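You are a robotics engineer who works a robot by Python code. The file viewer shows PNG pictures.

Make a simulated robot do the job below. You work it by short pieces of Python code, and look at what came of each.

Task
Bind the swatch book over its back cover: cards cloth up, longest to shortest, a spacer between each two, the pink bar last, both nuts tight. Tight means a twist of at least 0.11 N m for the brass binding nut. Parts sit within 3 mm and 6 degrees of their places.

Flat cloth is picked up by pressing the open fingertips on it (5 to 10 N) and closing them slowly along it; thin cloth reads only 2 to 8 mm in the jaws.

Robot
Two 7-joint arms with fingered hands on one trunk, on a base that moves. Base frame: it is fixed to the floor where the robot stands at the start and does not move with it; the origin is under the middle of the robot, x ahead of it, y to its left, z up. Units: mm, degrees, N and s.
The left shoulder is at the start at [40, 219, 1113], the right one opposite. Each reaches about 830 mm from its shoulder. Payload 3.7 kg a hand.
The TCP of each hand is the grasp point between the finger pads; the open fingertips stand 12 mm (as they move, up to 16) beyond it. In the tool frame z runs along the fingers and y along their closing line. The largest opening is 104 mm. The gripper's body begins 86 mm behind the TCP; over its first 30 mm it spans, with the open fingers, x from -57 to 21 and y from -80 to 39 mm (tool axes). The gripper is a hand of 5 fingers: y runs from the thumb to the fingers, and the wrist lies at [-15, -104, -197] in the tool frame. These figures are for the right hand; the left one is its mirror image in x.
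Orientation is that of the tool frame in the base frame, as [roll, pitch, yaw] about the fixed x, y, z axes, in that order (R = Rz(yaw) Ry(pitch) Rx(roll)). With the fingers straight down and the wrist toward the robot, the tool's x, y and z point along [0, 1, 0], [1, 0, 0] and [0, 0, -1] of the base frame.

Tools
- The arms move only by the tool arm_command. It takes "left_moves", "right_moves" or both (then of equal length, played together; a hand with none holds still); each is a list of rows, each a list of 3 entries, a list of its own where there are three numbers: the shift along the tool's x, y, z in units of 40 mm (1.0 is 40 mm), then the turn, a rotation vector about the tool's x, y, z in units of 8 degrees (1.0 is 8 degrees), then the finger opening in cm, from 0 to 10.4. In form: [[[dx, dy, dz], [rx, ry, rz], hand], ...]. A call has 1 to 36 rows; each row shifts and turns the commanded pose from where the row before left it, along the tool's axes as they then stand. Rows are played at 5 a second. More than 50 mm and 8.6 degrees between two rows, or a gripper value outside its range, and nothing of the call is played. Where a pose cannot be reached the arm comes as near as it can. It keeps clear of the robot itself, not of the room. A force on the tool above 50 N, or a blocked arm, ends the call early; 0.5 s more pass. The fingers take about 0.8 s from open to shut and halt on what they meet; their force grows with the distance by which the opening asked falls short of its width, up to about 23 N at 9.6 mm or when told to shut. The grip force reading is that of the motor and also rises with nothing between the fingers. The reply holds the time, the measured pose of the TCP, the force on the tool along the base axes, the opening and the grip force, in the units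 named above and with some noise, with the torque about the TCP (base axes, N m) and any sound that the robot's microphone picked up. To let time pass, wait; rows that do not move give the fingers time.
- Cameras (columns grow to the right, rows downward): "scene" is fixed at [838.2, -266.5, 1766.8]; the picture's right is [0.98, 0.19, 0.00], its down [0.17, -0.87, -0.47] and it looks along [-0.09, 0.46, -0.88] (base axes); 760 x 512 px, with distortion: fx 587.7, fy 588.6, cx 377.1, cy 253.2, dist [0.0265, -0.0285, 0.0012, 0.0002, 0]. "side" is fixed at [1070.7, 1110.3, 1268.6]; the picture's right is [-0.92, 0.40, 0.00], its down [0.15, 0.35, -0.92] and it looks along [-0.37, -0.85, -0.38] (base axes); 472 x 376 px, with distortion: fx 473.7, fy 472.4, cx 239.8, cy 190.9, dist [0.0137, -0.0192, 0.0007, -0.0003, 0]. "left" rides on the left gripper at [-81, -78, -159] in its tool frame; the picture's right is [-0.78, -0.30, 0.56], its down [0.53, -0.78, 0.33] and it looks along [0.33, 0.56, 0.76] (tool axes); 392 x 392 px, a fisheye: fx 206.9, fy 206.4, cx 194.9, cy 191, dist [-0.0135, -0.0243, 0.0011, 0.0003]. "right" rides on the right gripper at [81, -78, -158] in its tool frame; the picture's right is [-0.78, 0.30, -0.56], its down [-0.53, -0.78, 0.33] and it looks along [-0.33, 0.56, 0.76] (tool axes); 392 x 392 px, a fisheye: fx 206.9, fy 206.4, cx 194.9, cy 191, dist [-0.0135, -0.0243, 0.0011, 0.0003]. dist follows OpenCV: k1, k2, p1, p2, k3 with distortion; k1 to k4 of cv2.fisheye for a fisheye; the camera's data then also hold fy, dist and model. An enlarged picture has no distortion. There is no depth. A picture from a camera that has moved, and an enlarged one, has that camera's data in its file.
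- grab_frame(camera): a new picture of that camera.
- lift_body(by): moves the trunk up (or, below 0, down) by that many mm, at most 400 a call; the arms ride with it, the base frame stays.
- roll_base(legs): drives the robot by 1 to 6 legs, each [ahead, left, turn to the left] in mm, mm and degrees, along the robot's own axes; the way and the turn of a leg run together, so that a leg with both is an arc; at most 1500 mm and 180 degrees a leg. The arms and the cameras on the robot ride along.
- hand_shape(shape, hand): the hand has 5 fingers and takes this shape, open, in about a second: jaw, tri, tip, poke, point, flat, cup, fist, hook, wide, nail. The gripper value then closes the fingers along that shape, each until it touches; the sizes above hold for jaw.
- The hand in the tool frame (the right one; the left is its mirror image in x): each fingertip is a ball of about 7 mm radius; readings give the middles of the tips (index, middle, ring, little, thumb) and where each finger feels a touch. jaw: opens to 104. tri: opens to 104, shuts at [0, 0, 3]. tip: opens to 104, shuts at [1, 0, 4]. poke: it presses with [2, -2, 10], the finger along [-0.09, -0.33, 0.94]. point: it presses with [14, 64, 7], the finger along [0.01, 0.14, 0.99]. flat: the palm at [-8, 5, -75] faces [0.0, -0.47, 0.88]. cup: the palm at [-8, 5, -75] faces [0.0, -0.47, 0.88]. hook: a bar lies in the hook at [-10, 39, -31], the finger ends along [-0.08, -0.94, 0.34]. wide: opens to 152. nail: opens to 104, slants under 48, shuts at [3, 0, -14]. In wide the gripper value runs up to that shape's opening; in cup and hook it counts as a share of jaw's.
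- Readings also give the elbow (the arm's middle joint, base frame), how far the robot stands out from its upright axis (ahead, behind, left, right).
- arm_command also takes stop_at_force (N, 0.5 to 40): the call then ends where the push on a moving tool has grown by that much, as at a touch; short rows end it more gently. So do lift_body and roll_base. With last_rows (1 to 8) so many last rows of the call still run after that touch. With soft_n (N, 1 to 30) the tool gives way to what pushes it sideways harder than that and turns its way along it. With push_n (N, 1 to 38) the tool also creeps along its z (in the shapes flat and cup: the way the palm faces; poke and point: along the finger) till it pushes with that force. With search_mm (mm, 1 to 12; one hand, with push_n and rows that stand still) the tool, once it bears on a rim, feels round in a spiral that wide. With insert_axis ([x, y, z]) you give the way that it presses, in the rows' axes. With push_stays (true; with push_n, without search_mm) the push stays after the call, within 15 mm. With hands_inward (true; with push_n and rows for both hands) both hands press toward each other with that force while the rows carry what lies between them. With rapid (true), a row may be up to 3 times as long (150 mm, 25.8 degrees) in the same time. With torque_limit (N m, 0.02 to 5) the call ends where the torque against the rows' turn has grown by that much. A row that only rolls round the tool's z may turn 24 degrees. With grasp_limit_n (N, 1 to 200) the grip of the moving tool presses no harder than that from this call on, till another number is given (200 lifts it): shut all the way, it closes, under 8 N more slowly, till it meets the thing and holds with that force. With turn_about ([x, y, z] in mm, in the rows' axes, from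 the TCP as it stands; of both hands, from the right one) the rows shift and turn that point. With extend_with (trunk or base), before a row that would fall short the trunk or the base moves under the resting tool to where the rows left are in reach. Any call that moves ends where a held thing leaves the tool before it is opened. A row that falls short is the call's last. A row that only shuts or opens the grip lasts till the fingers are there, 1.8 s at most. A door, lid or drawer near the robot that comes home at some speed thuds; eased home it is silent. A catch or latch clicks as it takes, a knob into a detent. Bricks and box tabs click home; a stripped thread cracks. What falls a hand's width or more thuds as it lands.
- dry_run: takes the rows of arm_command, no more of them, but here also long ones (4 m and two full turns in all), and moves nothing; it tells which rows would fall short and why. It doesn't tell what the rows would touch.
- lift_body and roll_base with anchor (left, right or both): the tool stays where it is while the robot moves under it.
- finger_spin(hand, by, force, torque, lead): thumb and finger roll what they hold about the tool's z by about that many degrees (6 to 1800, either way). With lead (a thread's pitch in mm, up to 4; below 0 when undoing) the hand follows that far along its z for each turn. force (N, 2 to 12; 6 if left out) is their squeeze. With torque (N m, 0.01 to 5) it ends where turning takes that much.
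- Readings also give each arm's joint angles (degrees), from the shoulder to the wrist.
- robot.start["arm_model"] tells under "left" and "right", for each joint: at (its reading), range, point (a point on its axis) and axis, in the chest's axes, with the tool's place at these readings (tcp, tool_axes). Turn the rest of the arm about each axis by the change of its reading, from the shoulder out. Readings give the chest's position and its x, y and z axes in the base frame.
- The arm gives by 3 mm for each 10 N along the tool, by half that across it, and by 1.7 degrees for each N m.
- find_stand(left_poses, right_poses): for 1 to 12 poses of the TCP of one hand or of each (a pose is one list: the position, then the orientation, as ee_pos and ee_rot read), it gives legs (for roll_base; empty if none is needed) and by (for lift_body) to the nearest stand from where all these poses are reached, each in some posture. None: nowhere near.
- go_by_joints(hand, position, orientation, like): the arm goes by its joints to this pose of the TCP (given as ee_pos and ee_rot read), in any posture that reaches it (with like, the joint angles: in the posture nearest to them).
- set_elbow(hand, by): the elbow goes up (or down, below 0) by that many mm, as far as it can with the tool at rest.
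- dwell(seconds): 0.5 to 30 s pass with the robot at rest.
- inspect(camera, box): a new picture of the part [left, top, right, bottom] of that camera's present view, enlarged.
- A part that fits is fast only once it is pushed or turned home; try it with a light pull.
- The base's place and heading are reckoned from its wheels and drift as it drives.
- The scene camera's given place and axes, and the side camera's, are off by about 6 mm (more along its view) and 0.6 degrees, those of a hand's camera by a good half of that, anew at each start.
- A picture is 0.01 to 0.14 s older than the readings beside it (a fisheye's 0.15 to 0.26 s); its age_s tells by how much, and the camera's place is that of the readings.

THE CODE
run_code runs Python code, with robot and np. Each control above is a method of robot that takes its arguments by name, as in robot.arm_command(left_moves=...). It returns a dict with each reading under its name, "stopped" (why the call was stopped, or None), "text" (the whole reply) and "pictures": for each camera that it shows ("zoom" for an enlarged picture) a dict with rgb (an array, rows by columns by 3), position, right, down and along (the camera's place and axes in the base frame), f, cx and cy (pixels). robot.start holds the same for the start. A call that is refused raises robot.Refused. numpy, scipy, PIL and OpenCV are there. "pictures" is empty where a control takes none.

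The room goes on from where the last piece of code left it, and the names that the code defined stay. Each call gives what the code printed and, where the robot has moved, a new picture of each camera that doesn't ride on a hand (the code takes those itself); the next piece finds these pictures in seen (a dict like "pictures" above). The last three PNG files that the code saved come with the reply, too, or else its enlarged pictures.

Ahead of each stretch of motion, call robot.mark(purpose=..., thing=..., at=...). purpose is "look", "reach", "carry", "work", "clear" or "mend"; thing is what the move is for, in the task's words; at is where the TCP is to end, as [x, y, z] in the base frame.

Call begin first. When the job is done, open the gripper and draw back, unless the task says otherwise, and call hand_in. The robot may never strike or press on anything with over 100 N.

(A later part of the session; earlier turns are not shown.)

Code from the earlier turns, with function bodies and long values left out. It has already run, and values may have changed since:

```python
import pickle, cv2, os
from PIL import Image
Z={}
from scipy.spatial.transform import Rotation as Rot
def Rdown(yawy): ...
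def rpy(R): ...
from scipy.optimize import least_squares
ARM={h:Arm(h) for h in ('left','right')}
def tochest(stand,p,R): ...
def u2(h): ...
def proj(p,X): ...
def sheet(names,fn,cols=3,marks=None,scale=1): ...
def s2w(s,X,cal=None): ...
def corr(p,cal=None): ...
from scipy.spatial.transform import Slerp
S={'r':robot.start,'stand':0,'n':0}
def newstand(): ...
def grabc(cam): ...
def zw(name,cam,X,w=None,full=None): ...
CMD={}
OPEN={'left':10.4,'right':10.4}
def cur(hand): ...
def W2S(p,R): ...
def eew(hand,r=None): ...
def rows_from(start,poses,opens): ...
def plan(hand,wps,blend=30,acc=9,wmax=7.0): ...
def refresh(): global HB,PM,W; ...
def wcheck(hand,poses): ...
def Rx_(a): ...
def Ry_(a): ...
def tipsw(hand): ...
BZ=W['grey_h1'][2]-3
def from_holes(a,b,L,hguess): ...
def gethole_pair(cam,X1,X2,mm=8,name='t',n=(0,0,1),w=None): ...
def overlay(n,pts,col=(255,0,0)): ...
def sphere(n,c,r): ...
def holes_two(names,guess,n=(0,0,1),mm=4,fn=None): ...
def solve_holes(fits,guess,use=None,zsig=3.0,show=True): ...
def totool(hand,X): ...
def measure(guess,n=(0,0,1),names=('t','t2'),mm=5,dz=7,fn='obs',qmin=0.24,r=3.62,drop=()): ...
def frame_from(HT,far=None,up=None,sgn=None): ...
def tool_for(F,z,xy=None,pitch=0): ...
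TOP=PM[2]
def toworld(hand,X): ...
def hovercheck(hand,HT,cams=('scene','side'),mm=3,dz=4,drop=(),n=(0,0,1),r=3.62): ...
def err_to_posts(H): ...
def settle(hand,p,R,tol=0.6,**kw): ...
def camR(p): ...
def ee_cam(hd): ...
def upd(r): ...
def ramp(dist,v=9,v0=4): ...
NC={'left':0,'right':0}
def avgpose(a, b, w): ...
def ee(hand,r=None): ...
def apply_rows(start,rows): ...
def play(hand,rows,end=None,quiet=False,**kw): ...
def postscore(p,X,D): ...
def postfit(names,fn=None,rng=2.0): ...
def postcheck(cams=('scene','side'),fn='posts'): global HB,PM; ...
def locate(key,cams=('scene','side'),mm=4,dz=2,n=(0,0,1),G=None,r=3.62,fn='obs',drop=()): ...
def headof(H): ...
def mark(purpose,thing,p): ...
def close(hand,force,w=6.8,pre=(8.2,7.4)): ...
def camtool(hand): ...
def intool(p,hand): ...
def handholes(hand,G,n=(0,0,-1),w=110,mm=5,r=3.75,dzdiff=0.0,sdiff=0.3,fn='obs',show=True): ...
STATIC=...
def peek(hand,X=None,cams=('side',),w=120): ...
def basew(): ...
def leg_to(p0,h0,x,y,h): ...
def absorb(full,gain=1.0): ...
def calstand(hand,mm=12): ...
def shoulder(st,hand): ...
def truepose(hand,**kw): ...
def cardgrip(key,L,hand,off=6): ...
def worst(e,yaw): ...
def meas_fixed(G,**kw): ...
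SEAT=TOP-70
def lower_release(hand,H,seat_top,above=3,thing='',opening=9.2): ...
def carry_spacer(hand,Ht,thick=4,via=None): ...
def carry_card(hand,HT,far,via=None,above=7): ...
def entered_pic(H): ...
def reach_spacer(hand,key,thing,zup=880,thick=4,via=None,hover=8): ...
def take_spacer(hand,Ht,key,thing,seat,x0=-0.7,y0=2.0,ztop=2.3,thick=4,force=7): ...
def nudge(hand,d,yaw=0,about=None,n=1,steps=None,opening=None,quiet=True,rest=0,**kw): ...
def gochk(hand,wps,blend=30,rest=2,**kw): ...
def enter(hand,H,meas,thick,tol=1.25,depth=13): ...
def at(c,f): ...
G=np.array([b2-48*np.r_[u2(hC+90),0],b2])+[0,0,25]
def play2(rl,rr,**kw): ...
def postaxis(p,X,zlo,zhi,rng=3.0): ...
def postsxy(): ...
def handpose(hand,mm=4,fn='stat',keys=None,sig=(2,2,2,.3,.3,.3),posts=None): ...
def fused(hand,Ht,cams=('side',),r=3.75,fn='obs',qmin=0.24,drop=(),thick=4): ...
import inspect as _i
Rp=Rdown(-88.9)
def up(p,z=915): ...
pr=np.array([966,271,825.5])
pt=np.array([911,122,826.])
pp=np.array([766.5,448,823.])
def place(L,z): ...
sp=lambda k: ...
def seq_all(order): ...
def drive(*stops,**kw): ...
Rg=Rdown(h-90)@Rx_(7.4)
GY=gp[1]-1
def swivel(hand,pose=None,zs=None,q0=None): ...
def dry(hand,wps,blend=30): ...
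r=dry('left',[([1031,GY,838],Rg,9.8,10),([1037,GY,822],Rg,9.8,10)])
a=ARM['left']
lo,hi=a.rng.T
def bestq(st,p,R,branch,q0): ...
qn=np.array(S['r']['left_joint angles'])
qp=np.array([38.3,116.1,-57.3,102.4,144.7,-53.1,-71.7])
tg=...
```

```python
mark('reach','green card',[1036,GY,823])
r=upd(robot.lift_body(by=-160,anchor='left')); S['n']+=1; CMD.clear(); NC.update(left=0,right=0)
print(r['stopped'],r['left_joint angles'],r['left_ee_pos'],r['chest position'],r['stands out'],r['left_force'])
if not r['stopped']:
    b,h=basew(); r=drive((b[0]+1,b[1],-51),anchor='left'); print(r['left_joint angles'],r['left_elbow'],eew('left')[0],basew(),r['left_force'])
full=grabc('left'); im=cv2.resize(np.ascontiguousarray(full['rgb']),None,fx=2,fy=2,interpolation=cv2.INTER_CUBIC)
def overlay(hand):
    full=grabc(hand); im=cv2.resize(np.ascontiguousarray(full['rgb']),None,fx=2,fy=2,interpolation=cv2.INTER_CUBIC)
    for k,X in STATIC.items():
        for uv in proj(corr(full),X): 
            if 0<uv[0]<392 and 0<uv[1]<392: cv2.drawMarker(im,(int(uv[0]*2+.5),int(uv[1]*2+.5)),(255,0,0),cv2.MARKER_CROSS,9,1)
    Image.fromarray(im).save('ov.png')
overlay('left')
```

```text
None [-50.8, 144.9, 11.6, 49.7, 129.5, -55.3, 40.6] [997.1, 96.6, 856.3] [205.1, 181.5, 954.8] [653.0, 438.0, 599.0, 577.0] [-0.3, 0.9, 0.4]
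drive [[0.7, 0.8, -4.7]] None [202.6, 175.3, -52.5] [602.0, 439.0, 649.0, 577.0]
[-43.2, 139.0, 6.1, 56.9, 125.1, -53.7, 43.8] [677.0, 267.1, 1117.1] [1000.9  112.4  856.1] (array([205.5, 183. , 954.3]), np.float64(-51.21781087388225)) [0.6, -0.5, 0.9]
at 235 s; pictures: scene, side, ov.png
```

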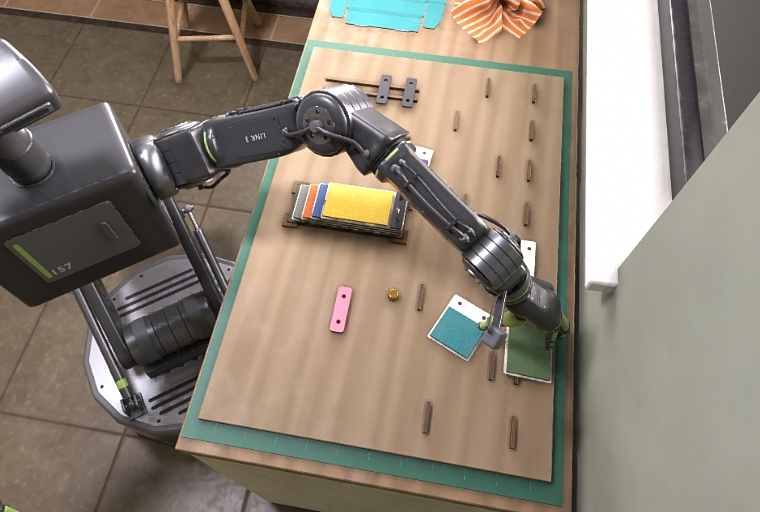

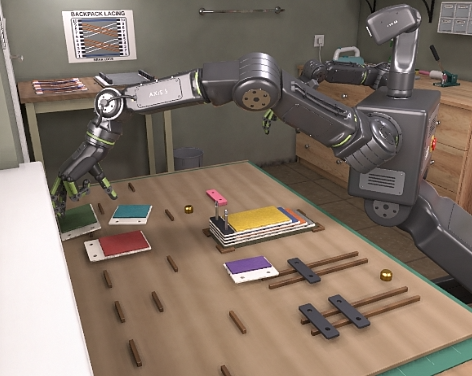

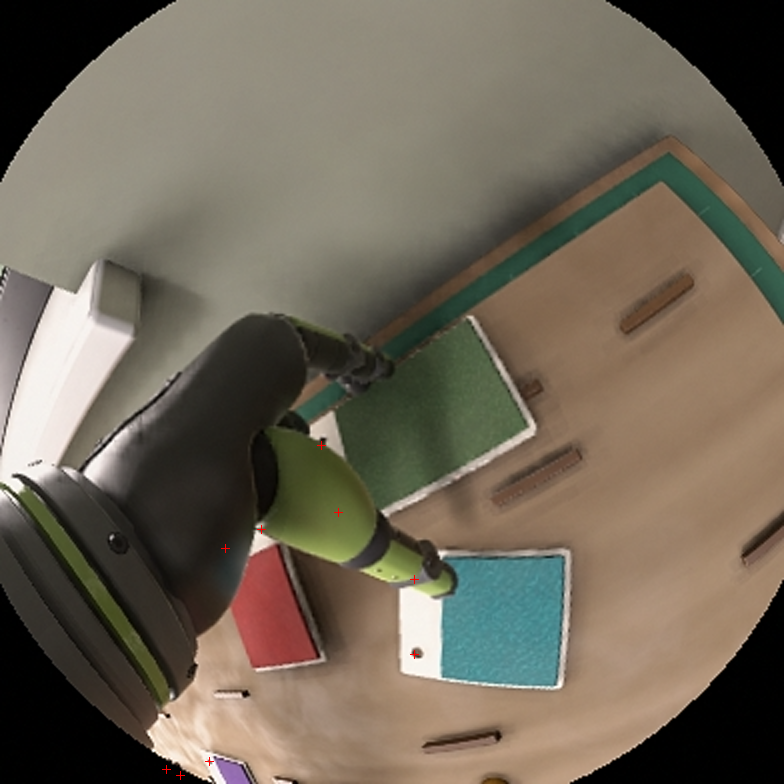

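```python
full=handpose('left',mm=5,sig=(5,5,1.5,.2,.2,.5),keys=['teal','green'],fn='obs')
pc=corr(full)
zw('e','left',[1075.5,-95,BZ],w=50,full=full); zw('e2','left',[1068,57,815],w=50,full=full)
sheet(['e','e2'],'t',marks={'e':[proj(corr(Z['e']),np.array([1076.9,-94.6,BZ]))],'e2':[proj(corr(Z['e2']),np.array([1068.3,57.4,815]))]})
r=dry('left',[([1031,GY,838],Rg,9.8,10),([1037,GY,822],Rg,9.8,10),([1020,GY,850],Rg,9.8,10),([930,150,915],Rdown(-15),9.8,10),(place(134,912),Rp,9.8,10),(place(134,852),Rp,9.8,10)])
```

```text
hand pose fix [-0.05, 2.41, 0.14, 0.02, 0.0, -0.02] n 1 0 ['teal'] rms 0.01
17 every row is in reach
left fingertips at the last pose, as now bent (base frame): [[702.0, 252.0, 848.0], [719.0, 250.0, 848.0], [737.0, 313.0, 907.0], [749.0, 314.0, 914.0], [712.0, 363.0, 850.0]]
at 235 s; pictures: scene, side, obs.png, t.png
```

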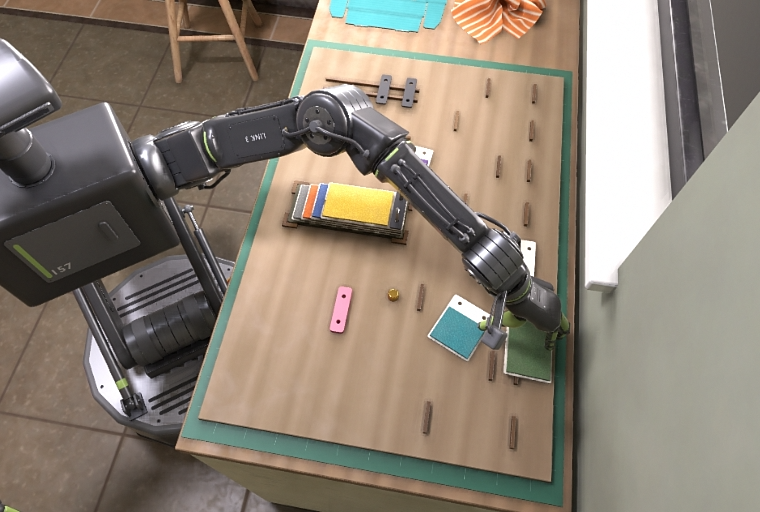

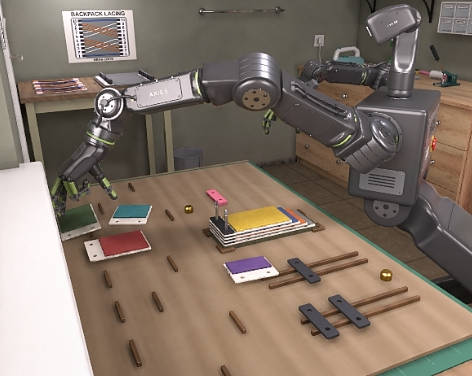

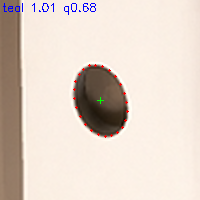

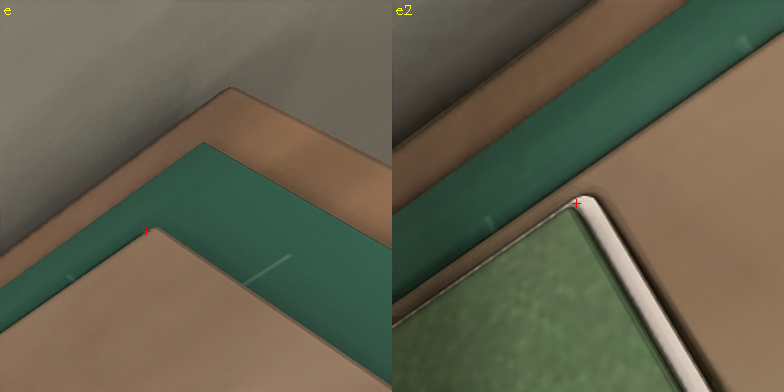

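```python
absorb(full)
gochk('left',[([1031,GY,838],Rg,9.8,12),([1032.3,GY,822.7],Rg,9.8,6)],blend=6,stop_at_force=5)
print(tipsw('left'))
def peek3(hand,X,w=200,ws=130,wd=80):
    zw('v0','scene',X,w=ws); zw('v1','side',X,w=wd); zw('hh',hand,X,w=w); sheet(['v0'],'t1'); sheet(['v1','hh'],'t',cols=2)
peek3('left',[1035,118,820],w=150)
```

```text
stand 6 [1.57, 4.8, 1.23] base (array([205.5, 185.6, 954.3]), np.float64(-51.23336909942495))
wrist dist 563..583 ik err 0.1 qmin [-60. 132.  21.  43. 108. -62.  41.] qmax [-48. 133.  34.  53. 112. -60.  46.]
t=237.8 stopped=None pos=[1028.4, 96.5, 823.1] rot=[-172.5, -0.1, 90.0] F=[-0.1, -0.2, -0.2] T=[0.06, 0.05, -0.02] w=98.0 ff=0.1
    left_mean force: [-0.33, -0.03, 0.18]
    left_fingertips: [[-8.7, 54.1, 4.0], [7.9, 55.8, 4.2], [24.2, -7.2, -55.2], [36.6, -8.2, -61.4], [0.2, -56.5, 1.6]]
    left_joint angles: [-54.9, 137.1, 13.8, 44.9, 125.8, -54.1, 38.4]
    left_elbow: [696.5, 251.1, 1076.8]
    left joints allow a turn about the tool's z of: [40.0, -30.0]
    world [1031.4  118.8  822.6] miss [-0.8  1.9 -0.1] [0.12, 0.08, -0.12]
[[1084.7  111.2  811.5]
 [1086.   127.9  811.1]
 [1031.   142.9  878.3]
 [1030.5  155.3  884.6]
 [ 975.2  117.8  828.3]]
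at 238 s; pictures: scene, side, t1.png, t.png
```

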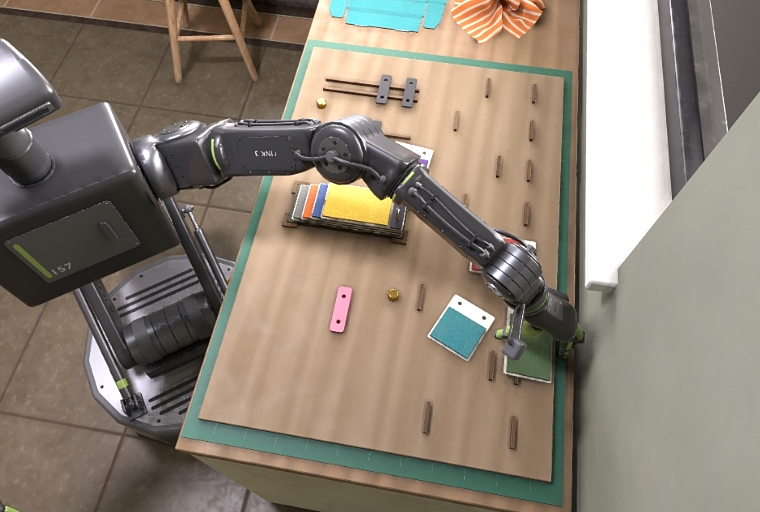

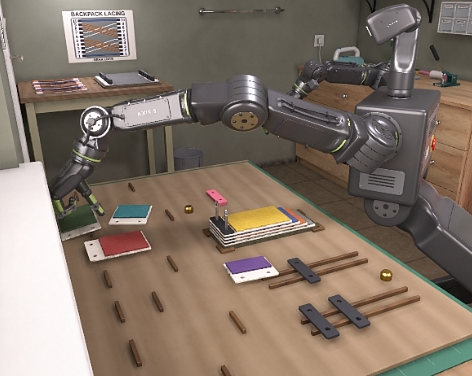

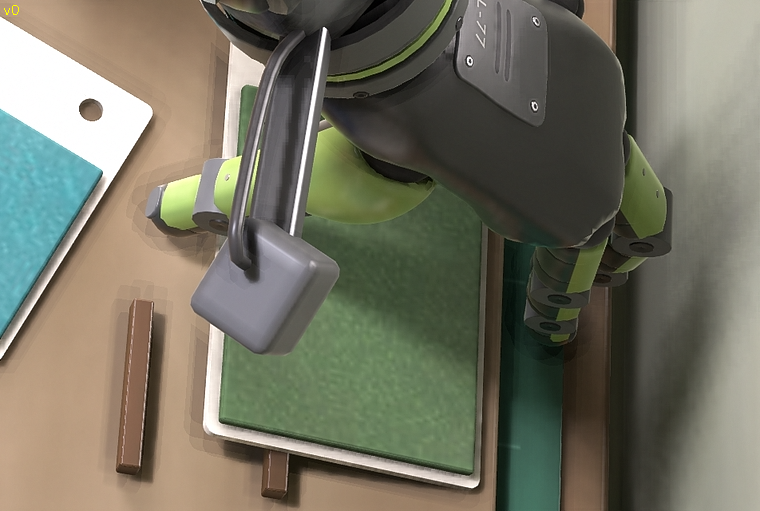

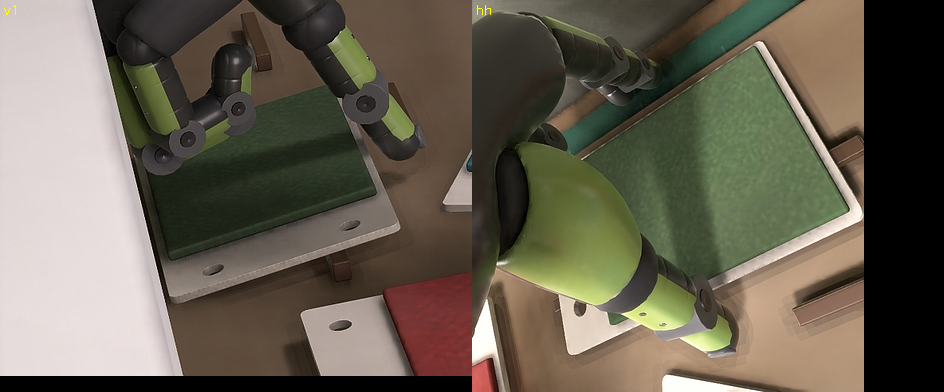

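```python
p,R=cur('left'); now=s2w(S['stand'],p); print(now)
rows,poses=plan('left',[([1037,now[1],822.0],Rg,8.7,2.5)])
r=play('left',rows,grasp_limit_n=10,quiet=True)
r=close('left',10,pre=(8.1,7.4)); print(tipsw('left'))
peek3('left',[1035,118,820],w=150)
```

```text
[1031.9  117.9  822.6]
t=240.2 stopped=None pos=[1034.2, 96.8, 822.1] rot=[-172.5, -0.1, 90.0] F=[0.1, 0.0, 0.0] T=[0.01, -0.01, -0.05] w=81.5 ff=9.9
    left_mean force: [0.22, 0.04, 0.51]
    left_fingertips: [[-7.9, 47.3, 4.6], [7.9, 47.1, 4.6], [24.7, -4.9, -65.9], [37.8, -5.1, -71.0], [-0.5, -42.8, 2.8]]
    left_touch: [[-9.3, 42.1, 1.9], [8.1, 41.7, 4.2], -, -, [-0.9, -37.8, 3.1]]
    left_joint angles: [-56.9, 137.2, 15.0, 42.0, 126.7, -54.7, 36.7]
    left_elbow: [698.3, 247.7, 1070.0]
    left joints allow a turn about the tool's z of: [40.0, -20.0]
    world [1037.5  118.9  821.1] miss [ 0.2  0.7 -0.7] [0.12, 0.08, -0.15]
[[1083.9  111.9  810.4]
 [1083.4  127.7  810.4]
 [1040.8  143.5  887.2]
 [1041.   156.6  892.3]
 [ 994.7  117.5  823.9]]
at 240 s; pictures: scene, side, t1.png, t.png
```

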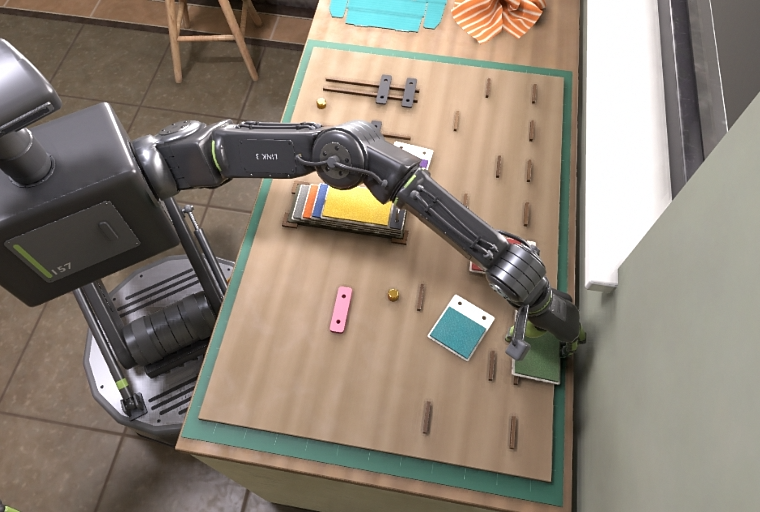

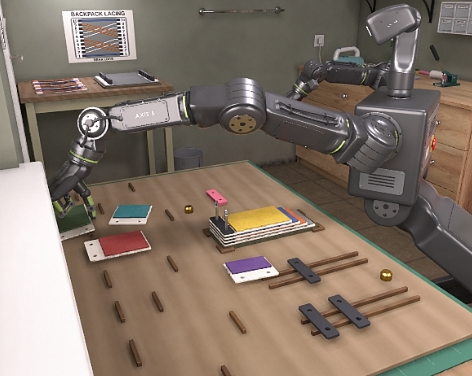

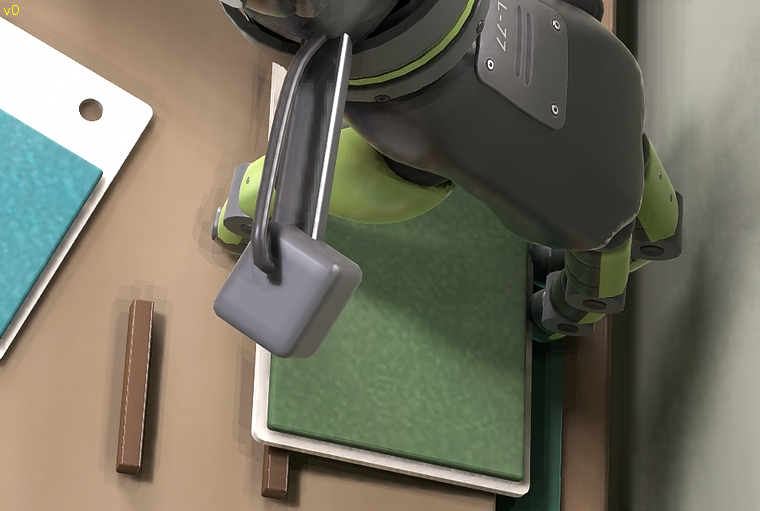

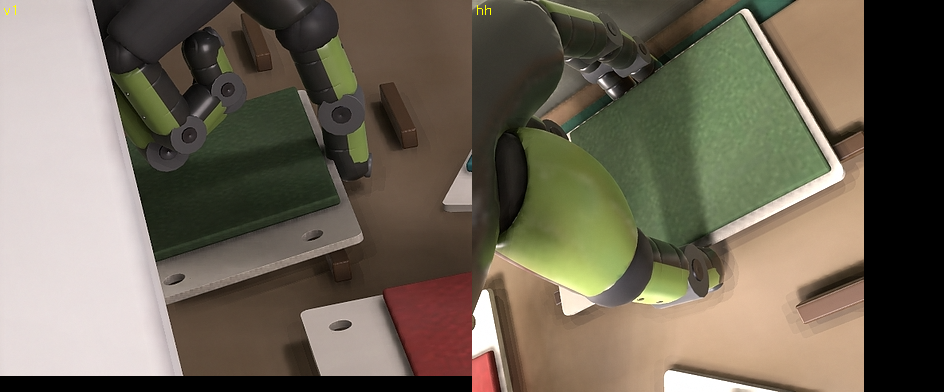

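```python
mark('carry','green card',place(134,SEAT+33)); STATIC.pop('green')
g,Rn=eew('left')
gochk('left',[([1036,118,838],Rg,None,6),([990,122,868],Rdown(h-90)@Rx_(2),None,16)],blend=8)
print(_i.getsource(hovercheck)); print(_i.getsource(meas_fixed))
HT0=np.array([[59,26,1.8],[59,-22,1.8]])
G=toworld('left',HT0); print(G)
zw('v0','scene',G.mean(0)); zw('v1','side',G.mean(0)); zw('hh','left',eew('left')[0],w=200)
sheet(['v0','v1','hh'],'t',cols=2,marks={n:list(proj(corr(Z[n]),G)) for n in('v0','v1','hh')})
```

```text
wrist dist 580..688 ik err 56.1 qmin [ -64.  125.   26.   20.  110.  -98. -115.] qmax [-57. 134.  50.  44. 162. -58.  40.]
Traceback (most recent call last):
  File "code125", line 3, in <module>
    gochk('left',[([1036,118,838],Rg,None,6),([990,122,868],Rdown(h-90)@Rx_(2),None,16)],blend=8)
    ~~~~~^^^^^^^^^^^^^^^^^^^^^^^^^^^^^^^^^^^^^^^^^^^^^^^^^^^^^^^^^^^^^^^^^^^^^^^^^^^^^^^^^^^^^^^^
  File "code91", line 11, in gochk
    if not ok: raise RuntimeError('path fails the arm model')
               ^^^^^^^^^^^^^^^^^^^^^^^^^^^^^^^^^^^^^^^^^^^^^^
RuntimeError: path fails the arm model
at 240 s; pictures: none, as the robot has not moved
```

```python
gochk('left',[([1036,118,838],Rg,None,6),([990,122,868],Rdown(1.3)@Rx_(1),None,16)],blend=8)
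HT0=np.array([[59,26,1.8],[59,-22,1.8]])
G=toworld('left',HT0); print(G)
zw('v0','scene',G.mean(0)); zw('v1','side',G.mean(0)); zw('hh','left',eew('left')[0],w=200)
sheet(['v0','v1','hh'],'t',cols=2,marks={n:list(proj(corr(Z[n]),G)) for n in('v0','v1','hh')})
```

```text
wrist dist 524..585 ik err 0.1 qmin [-59. 126.  26.  41.  91. -62.  39.] qmax [-40. 134.  33.  70. 116. -59.  60.]
t=242.5 stopped=None pos=[987.2, 101.2, 867.7] rot=[-178.6, 0.1, 90.2] F=[0.0, 0.7, 0.2] T=[-0.02, 0.01, -0.02] w=80.8 ff=9.7
    left_mean force: [-0.31, 0.28, -0.55]
    left_fingertips: [[-9.9, 45.5, 5.6], [7.9, 47.1, 4.6], [25.0, -4.1, -66.4], [37.8, -5.1, -71.0], [0.3, -44.2, 3.5]]
    left_touch: [[-9.2, 41.7, 2.1], [7.4, 41.7, 4.1], -, -, [0.1, -38.0, 2.2]]
    left_joint angles: [-35.2, 134.3, 9.0, 69.6, 105.8, -52.4, 58.0]
    left_elbow: [667.8, 308.3, 1129.0]
    left joints allow a turn about the tool's z of: [80.0, -60.0]
    world [990.3 122.4 867.6] miss [ 0.3  0.4 -0.4] [-0.08, 0.44, 0.16]
[[1014.7  182.   865.1]
 [ 966.8  180.8  866.3]]
at 242 s; pictures: scene, side, t.png
```

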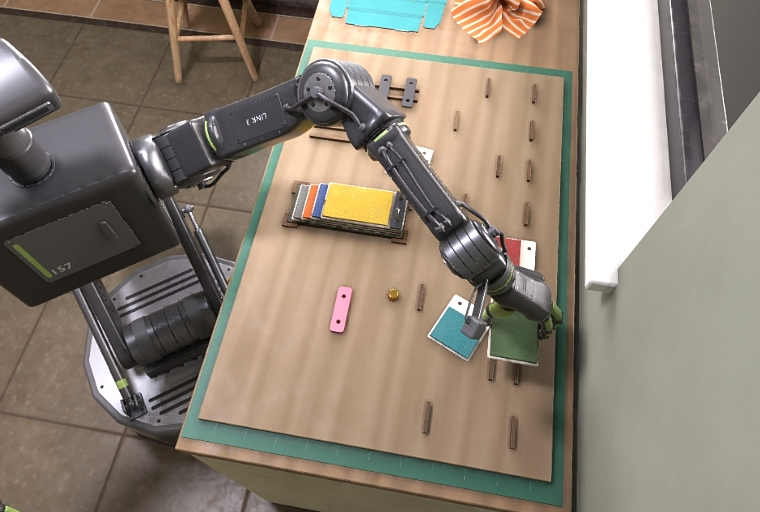

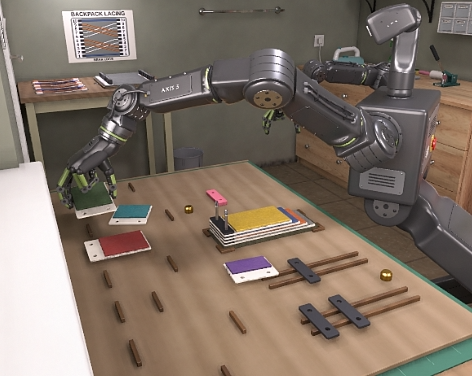

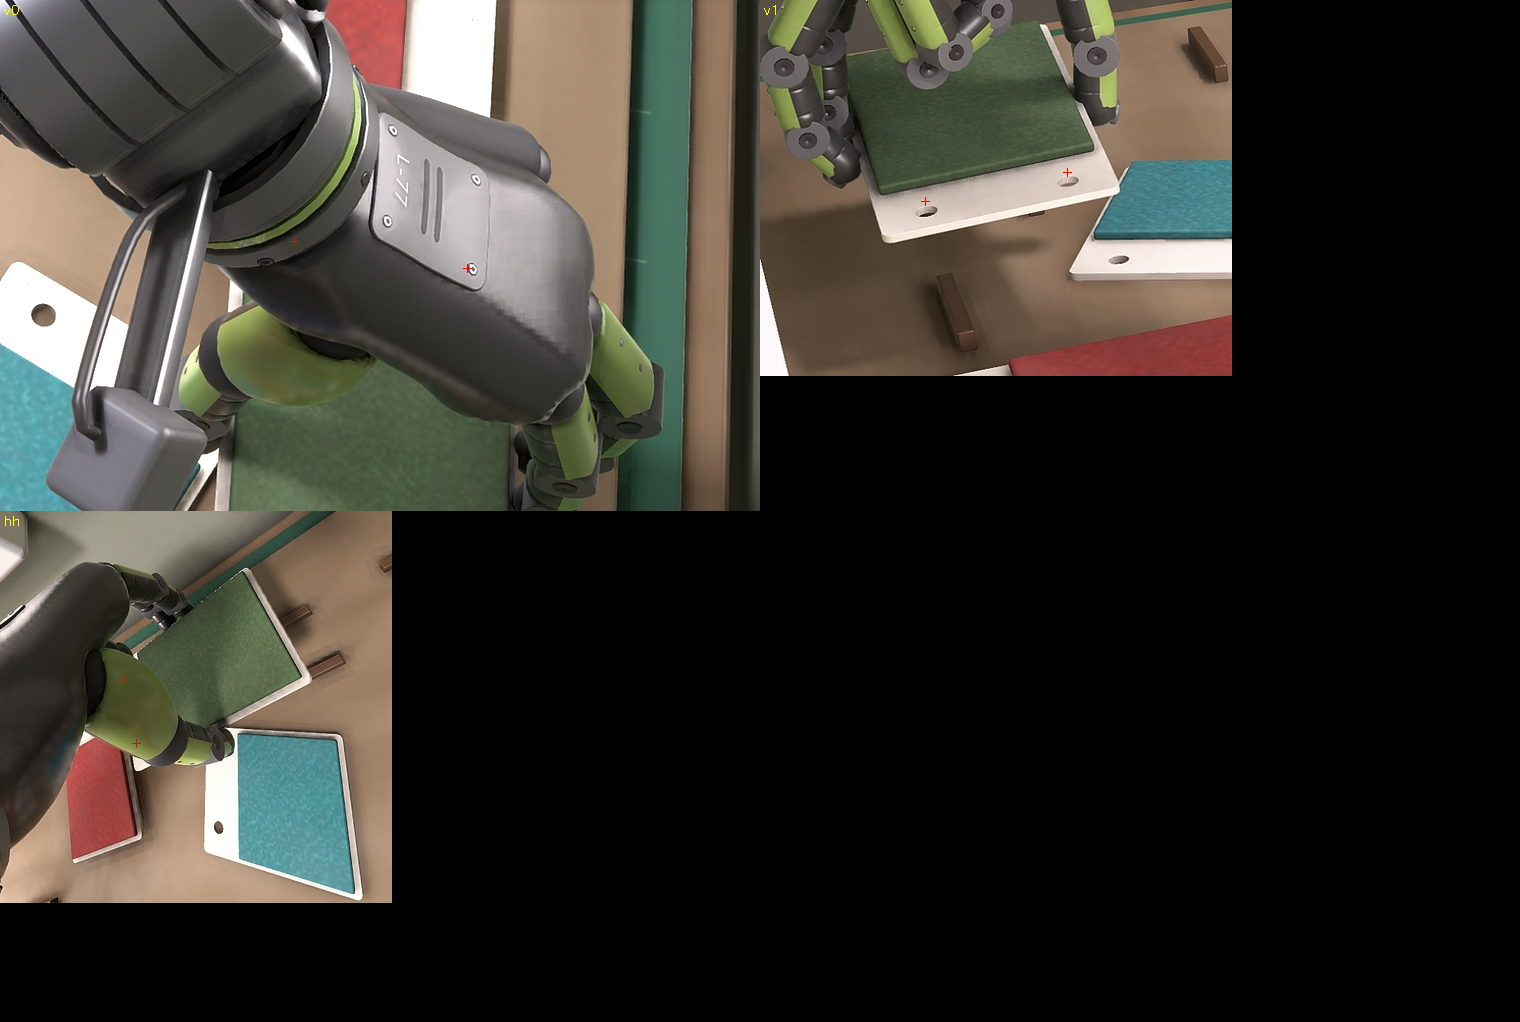

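```python
from scipy.ndimage import map_coordinates, gaussian_filter
def cardmodel(L):
    """segments (a,b,kind) in the card frame: origin between holes on the top face, x toward the hole end"""
    x0=-(L-12.5); c0=x0+4; c1=-13.0
    return {'end':([x0,-34,0],[x0,34,0]),'cend':([c0,-30,3],[c0,30,3]),'s+':([x0+6,40,0],[6,40,0]),'s-':([x0+6,-40,0],[6,-40,0]),'hend':([12.5,-34,0],[12.5,34,0]),
            'c+':([c0+4,36,3],[c1-4,36,3]),'c-':([c0+4,-36,3],[c1-4,-36,3]),'cfront':([c1,-30,3],[c1,30,3])}
def cardpts(v,F0,P):
    o,Rc=F0; return (np.atleast_2d(P)@Rot.from_rotvec(v[3:],degrees=True).as_matrix().T+v[:3])@Rc.T+o
def drawcard(hand,F,L,names,fn,scale=1):
    mk={}
    P=np.vstack([np.linspace(a,b,7) for a,b in cardmodel(L).values()]+[[[0,24,0],[0,-24,0]]]); Pt=P@F[1].T+F[0]; ims=[]
    for n in names:
        uv=proj(intool(Z[n],hand),Pt) if Z[n]['cam']==hand else proj(corr(Z[n]),toworld(hand,Pt))
        im=np.ascontiguousarray(Z[n]['rgb']).copy(); im=cv2.resize(im,None,fx=scale,fy=scale,interpolation=cv2.INTER_CUBIC)
        for u in uv: cv2.circle(im,(int(round((u[0]+.5)*scale-.5)),int(round((u[1]+.5)*scale-.5))),1,(255,0,0),-1)
        Z['_'+n]={'rgb':im}
    sheet(['_'+n for n in names],fn,cols=2)
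def cardF(x,y,z,pitch=0,yaw=0,roll=0):   # left hand, holes toward tool +x
    Rc=np.diag([1.,-1,-1]); R=Rot.from_rotvec([0,0,yaw],degrees=True).as_matrix()@Rot.from_rotvec([0,-pitch,0],degrees=True).as_matrix()@Rot.from_rotvec([roll,0,0],degrees=True).as_matrix()@Rc
    return np.array([x,y,z],float),R
F=cardF(58.5,1.8,4.6,3.0)
zw('v0','scene',toworld('left',[[-50,0,0]])[0]); zw('hh','left',toworld('left',[[-35,0,0]])[0],w=120)
drawcard('left',F,134,['v0','v1'],'t'); drawcard('left',F,134,['hh'],'t1',scale=2)
```

```text
at 242 s; pictures: t.png, t1.png
```

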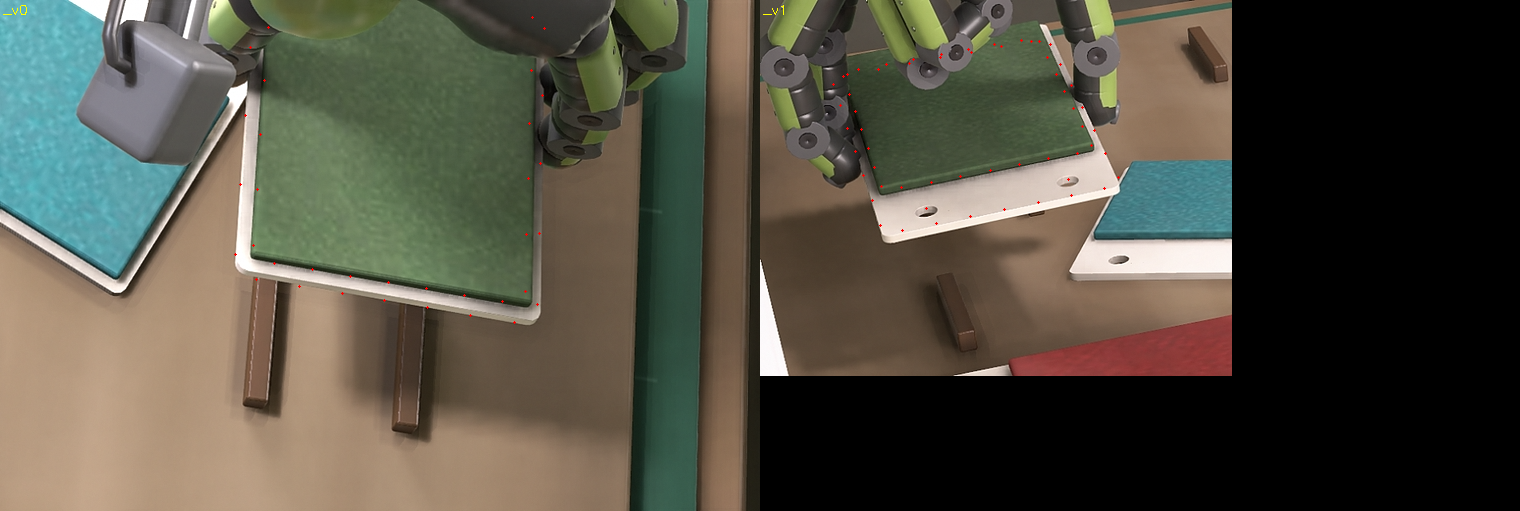

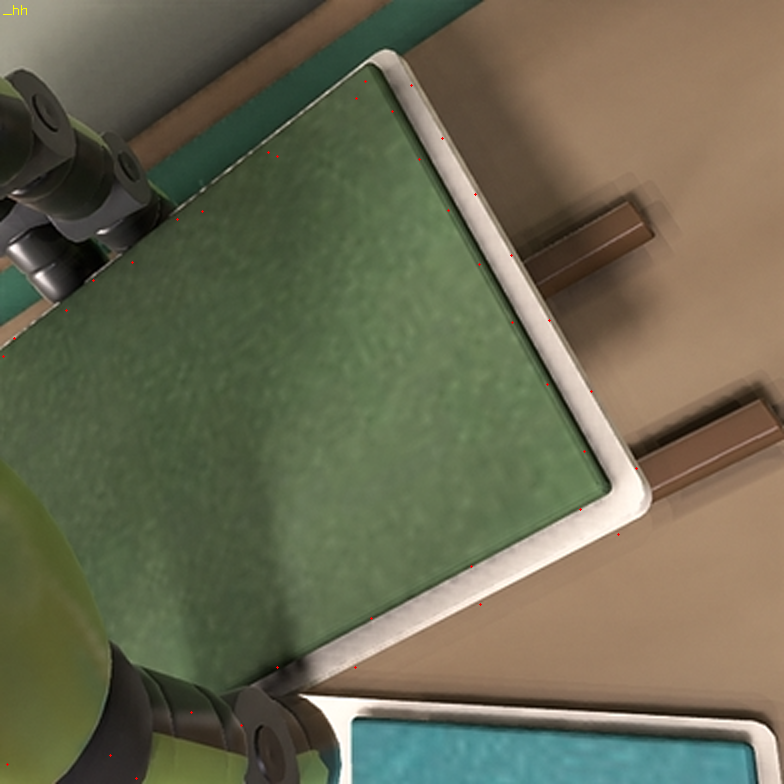

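```python
def fitcard(hand,F0,obs,sig=(5,5,5,8,8,8),extra=None):
    def pj(n,Pt): return proj(intool(Z[n],hand),Pt) if Z[n]['cam']==hand else proj(corr(Z[n]),toworld(hand,Pt))
    def res(v):
        r=[]
        for n,P,uv in obs:
            Pt=cardpts(v[:6],F0,P); 
            if Z[n]['cam']!=hand: Pt=Pt+v[6:9]
            r.append((pj(n,Pt)[0]-uv)/1.0)
        return np.r_[np.concatenate(r),v[:6]/np.array(sig),v[6:9]/0.8]
    s=least_squares(res,np.zeros(9)); v=s.x
    F=(cardpts(v,F0,[0,0,0])[0] if False else cardpts(v[:6],F0,[0,0,0])[0],F0[1]@Rot.from_rotvec(v[3:6],degrees=True).as_matrix())
    print('res',np.round(s.fun[:-9],1).tolist(),'offset',v[6:9]); print('origin',F[0],'rot (tool axes)',Rot.from_matrix(F[1]@np.diag([1.,-1,-1])).as_rotvec(degrees=True))
    return F
x0=-121.5
obs=[('v1',[0,-24,0],(166.5,211.5)),('v1',[0,24,0],(307.5,181.5)),('v1',[x0,40,0],(287.5,22)),('v0',[x0,40,0],(235,267)),('v0',[x0,-40,0],(539.5,321)),('hh',[x0,-40,0],(195.5,21.7)),('hh',[x0,40,0],(328.3,253.8))]
F=fitcard('left',F,obs)
drawcard('left',F,134,['v0','v1'],'t'); drawcard('left',F,134,['hh'],'t1',scale=2)
```

```text
res [30.5, -14.5, -70.8, 55.2, -79.3, 186.2, 54.5, 22.5, -105.0, 113.5, -81.3, 92.5, -28.3, 46.2] offset [-41.1 -19.9  14.3]
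origin [-25.    2.4 -50.1] rot (tool axes) [ 37.8  70.  -57.5]
at 242 s; pictures: t.png, t1.png
```

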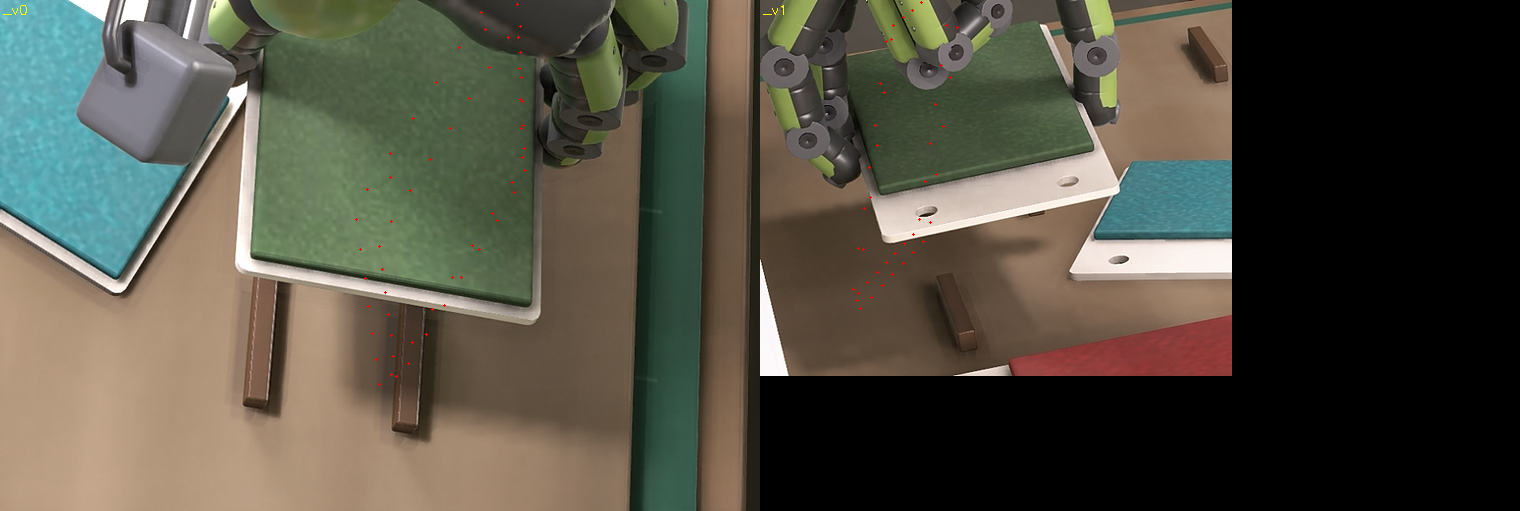

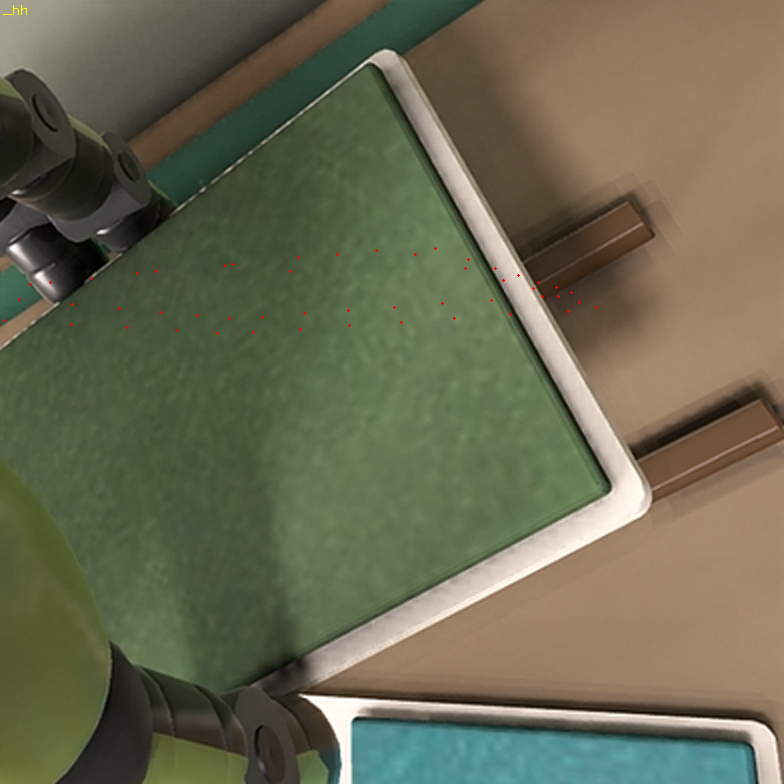

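```python
def fitcard(hand,F0,obs,sig=(5,5,5,8,8,8),osig=0.8):
    def pj(n,Pt): return np.reshape(proj(intool(Z[n],hand),Pt) if Z[n]['cam']==hand else proj(corr(Z[n]),toworld(hand,Pt)),(-1,2))
    def res(v):
        r=[]
        for n,P,uv in obs:
            Pt=cardpts(v[:6],F0,P)
            if Z[n]['cam']!=hand: Pt=Pt+v[6:9]
            r.append(pj(n,Pt)[0]-uv)
        return np.r_[np.concatenate(r),v[:6]/np.array(sig),v[6:9]/osig]
    s=least_squares(res,np.zeros(9)); v=s.x
    F=(cardpts(v[:6],F0,[0,0,0])[0],F0[1]@Rot.from_rotvec(v[3:6],degrees=True).as_matrix())
    print('res',np.round(s.fun[:-9],1).tolist(),'offset',v[6:9]); print('origin',F[0],'rot (tool axes)',Rot.from_matrix(F[1]@np.diag([1.,-1,-1])).as_rotvec(degrees=True))
    return F
F=fitcard('left',cardF(58.5,1.8,4.6,3.0),obs)
drawcard('left',F,134,['v0','v1'],'t'); drawcard('left',F,134,['hh'],'t1',scale=2)
```

```text
res [-0.1, -0.2, 0.3, 0.2, -1.2, 0.1, -0.0, -0.1, -0.7, 0.2, -0.2, -0.3, -0.1, 0.2] offset [ 0.5  0.1 -0.3]
origin [57.1  1.8  6.5] rot (tool axes) [ 0.7 -6.6  0.4]
at 242 s; pictures: t.png, t1.png
```

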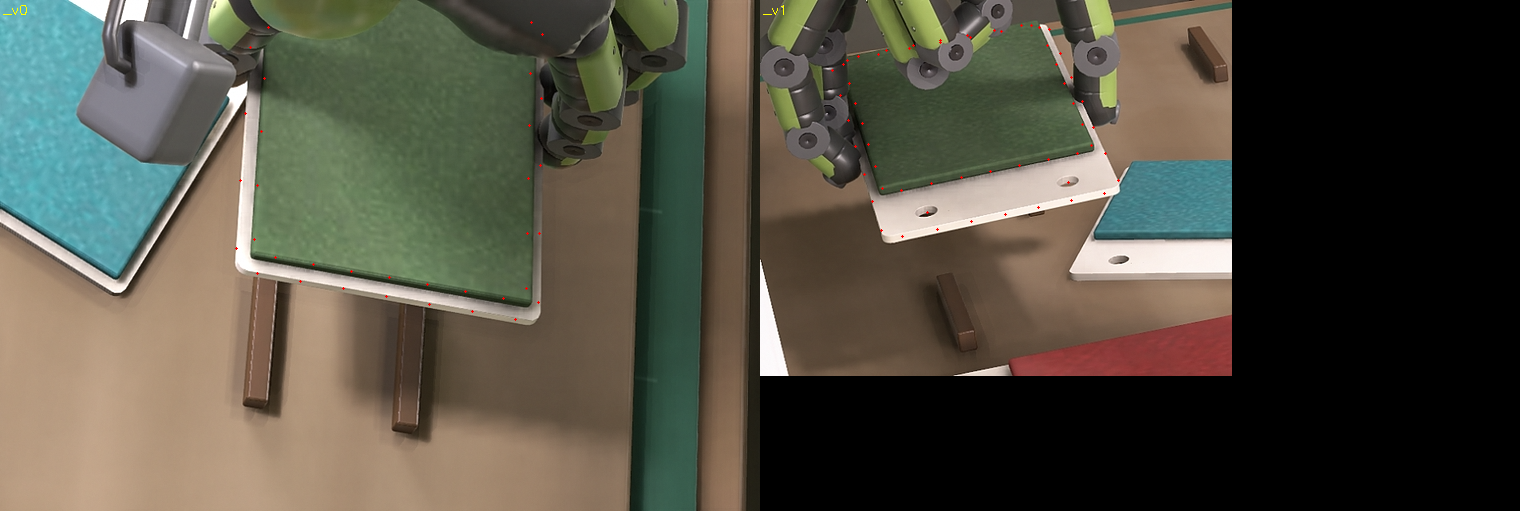

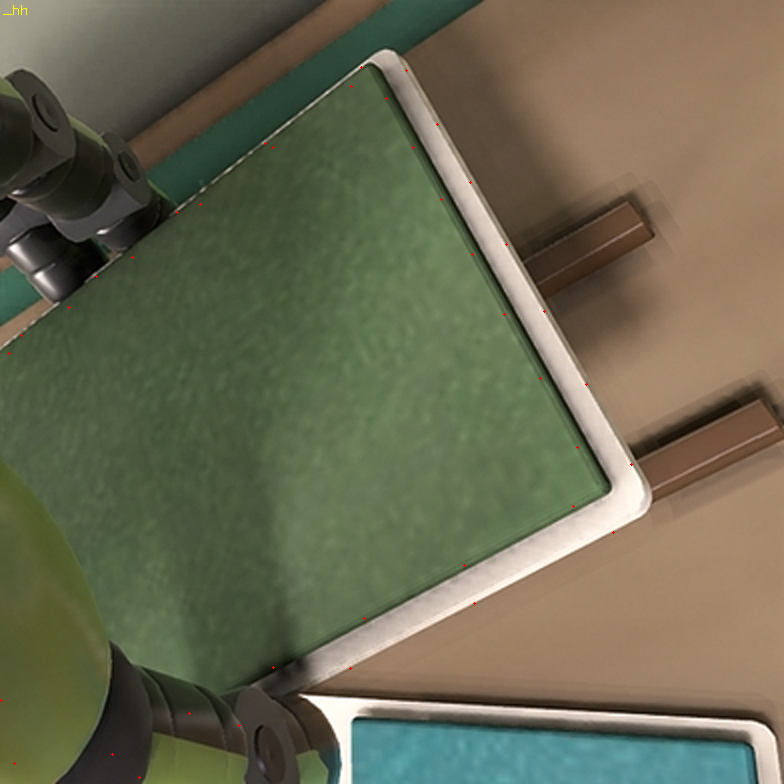

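```python
HT=cardpts(np.zeros(6),F,[[0,-24,0],[0,24,0]])
pT,RT=tool_for(F,TOP+3+7); print(pT,rpy(RT))
g,Rn=eew('left'); d=pT-g; d[2]=0; d/=np.linalg.norm(d)
Rmid=Slerp([0,1],Rot.from_matrix([Rn,RT]))(0.3).as_matrix()
wps=[(np.r_[(g+d*85)[:2],918],Rmid,None,24),(pT-d*25+[0,0,14],RT,None,28),(pT,RT,None,6)]
r=dry('left',wps+[(pT-[0,0,50],RT,None,6)])
if 'every row' in r['text']:
    gochk('left',wps,blend=30)
    H,fits=hovercheck('left',HT,mm=4); err_to_posts(H)
```

```text
[711.2 318.5 899.4] [179.3  -6.5   1.5]
15 every row is in reach
left fingertips at the last pose, as now bent (base frame): [[704.0, 256.0, 844.0], [721.0, 255.0, 847.0], [730.0, 307.0, 917.0], [741.0, 308.0, 924.0], [713.0, 346.0, 844.0]]
wrist dist 356..519 ik err 0.0 qmin [ -39.   62.   10.   72.   76. -110.  -29.] qmax [ 15. 129.  94. 117. 110. -57.  58.]
t=247.9 stopped=None pos=[712.5, 303.5, 899.7] rot=[179.2, -6.4, 0.6] F=[0.0, -0.8, -0.2] T=[-0.04, 0.02, -0.01] w=79.0 ff=10.0
    left_mean force: [-0.03, 0.0, -0.3]
    left_fingertips: [[-8.1, 45.7, 4.5], [7.9, 47.1, 4.6], [25.0, -4.1, -66.4], [37.8, -5.1, -71.0], [-1.2, -42.7, 4.3]]
    left_touch: [[-8.0, 42.4, 2.0], [7.8, 42.4, 4.2], -, -, [-0.2, -38.2, 2.4]]
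    left_joint angles: [74.9, 132.1, -57.2, 116.3, 133.1, -74.2, -50.0]
    left_elbow: [480.6, 582.9, 1016.9]
    left joints allow a turn about the tool's z of: [150.0, -80.0]
    world [711.2 319.5 898.5] miss [-0.   1.  -0.9] [-0.08, 0.09, 0.24]
holes [[770.0, 294.85, 895.94], [768.89, 342.82, 896.0]] n 4 res px [0.5, 0.3, 0.5, 0.2, 0.6, -0.2, 0.6, -0.2] sd [0.07, 0.08, 0.09, 0.07, 0.08, 0.09]
holes minus posts: dx 0.73 dy 0.71 dz 6.42 yaw 0.29, height diff 0.07
at 248 s; pictures: scene, side, obs.png, t.png
```

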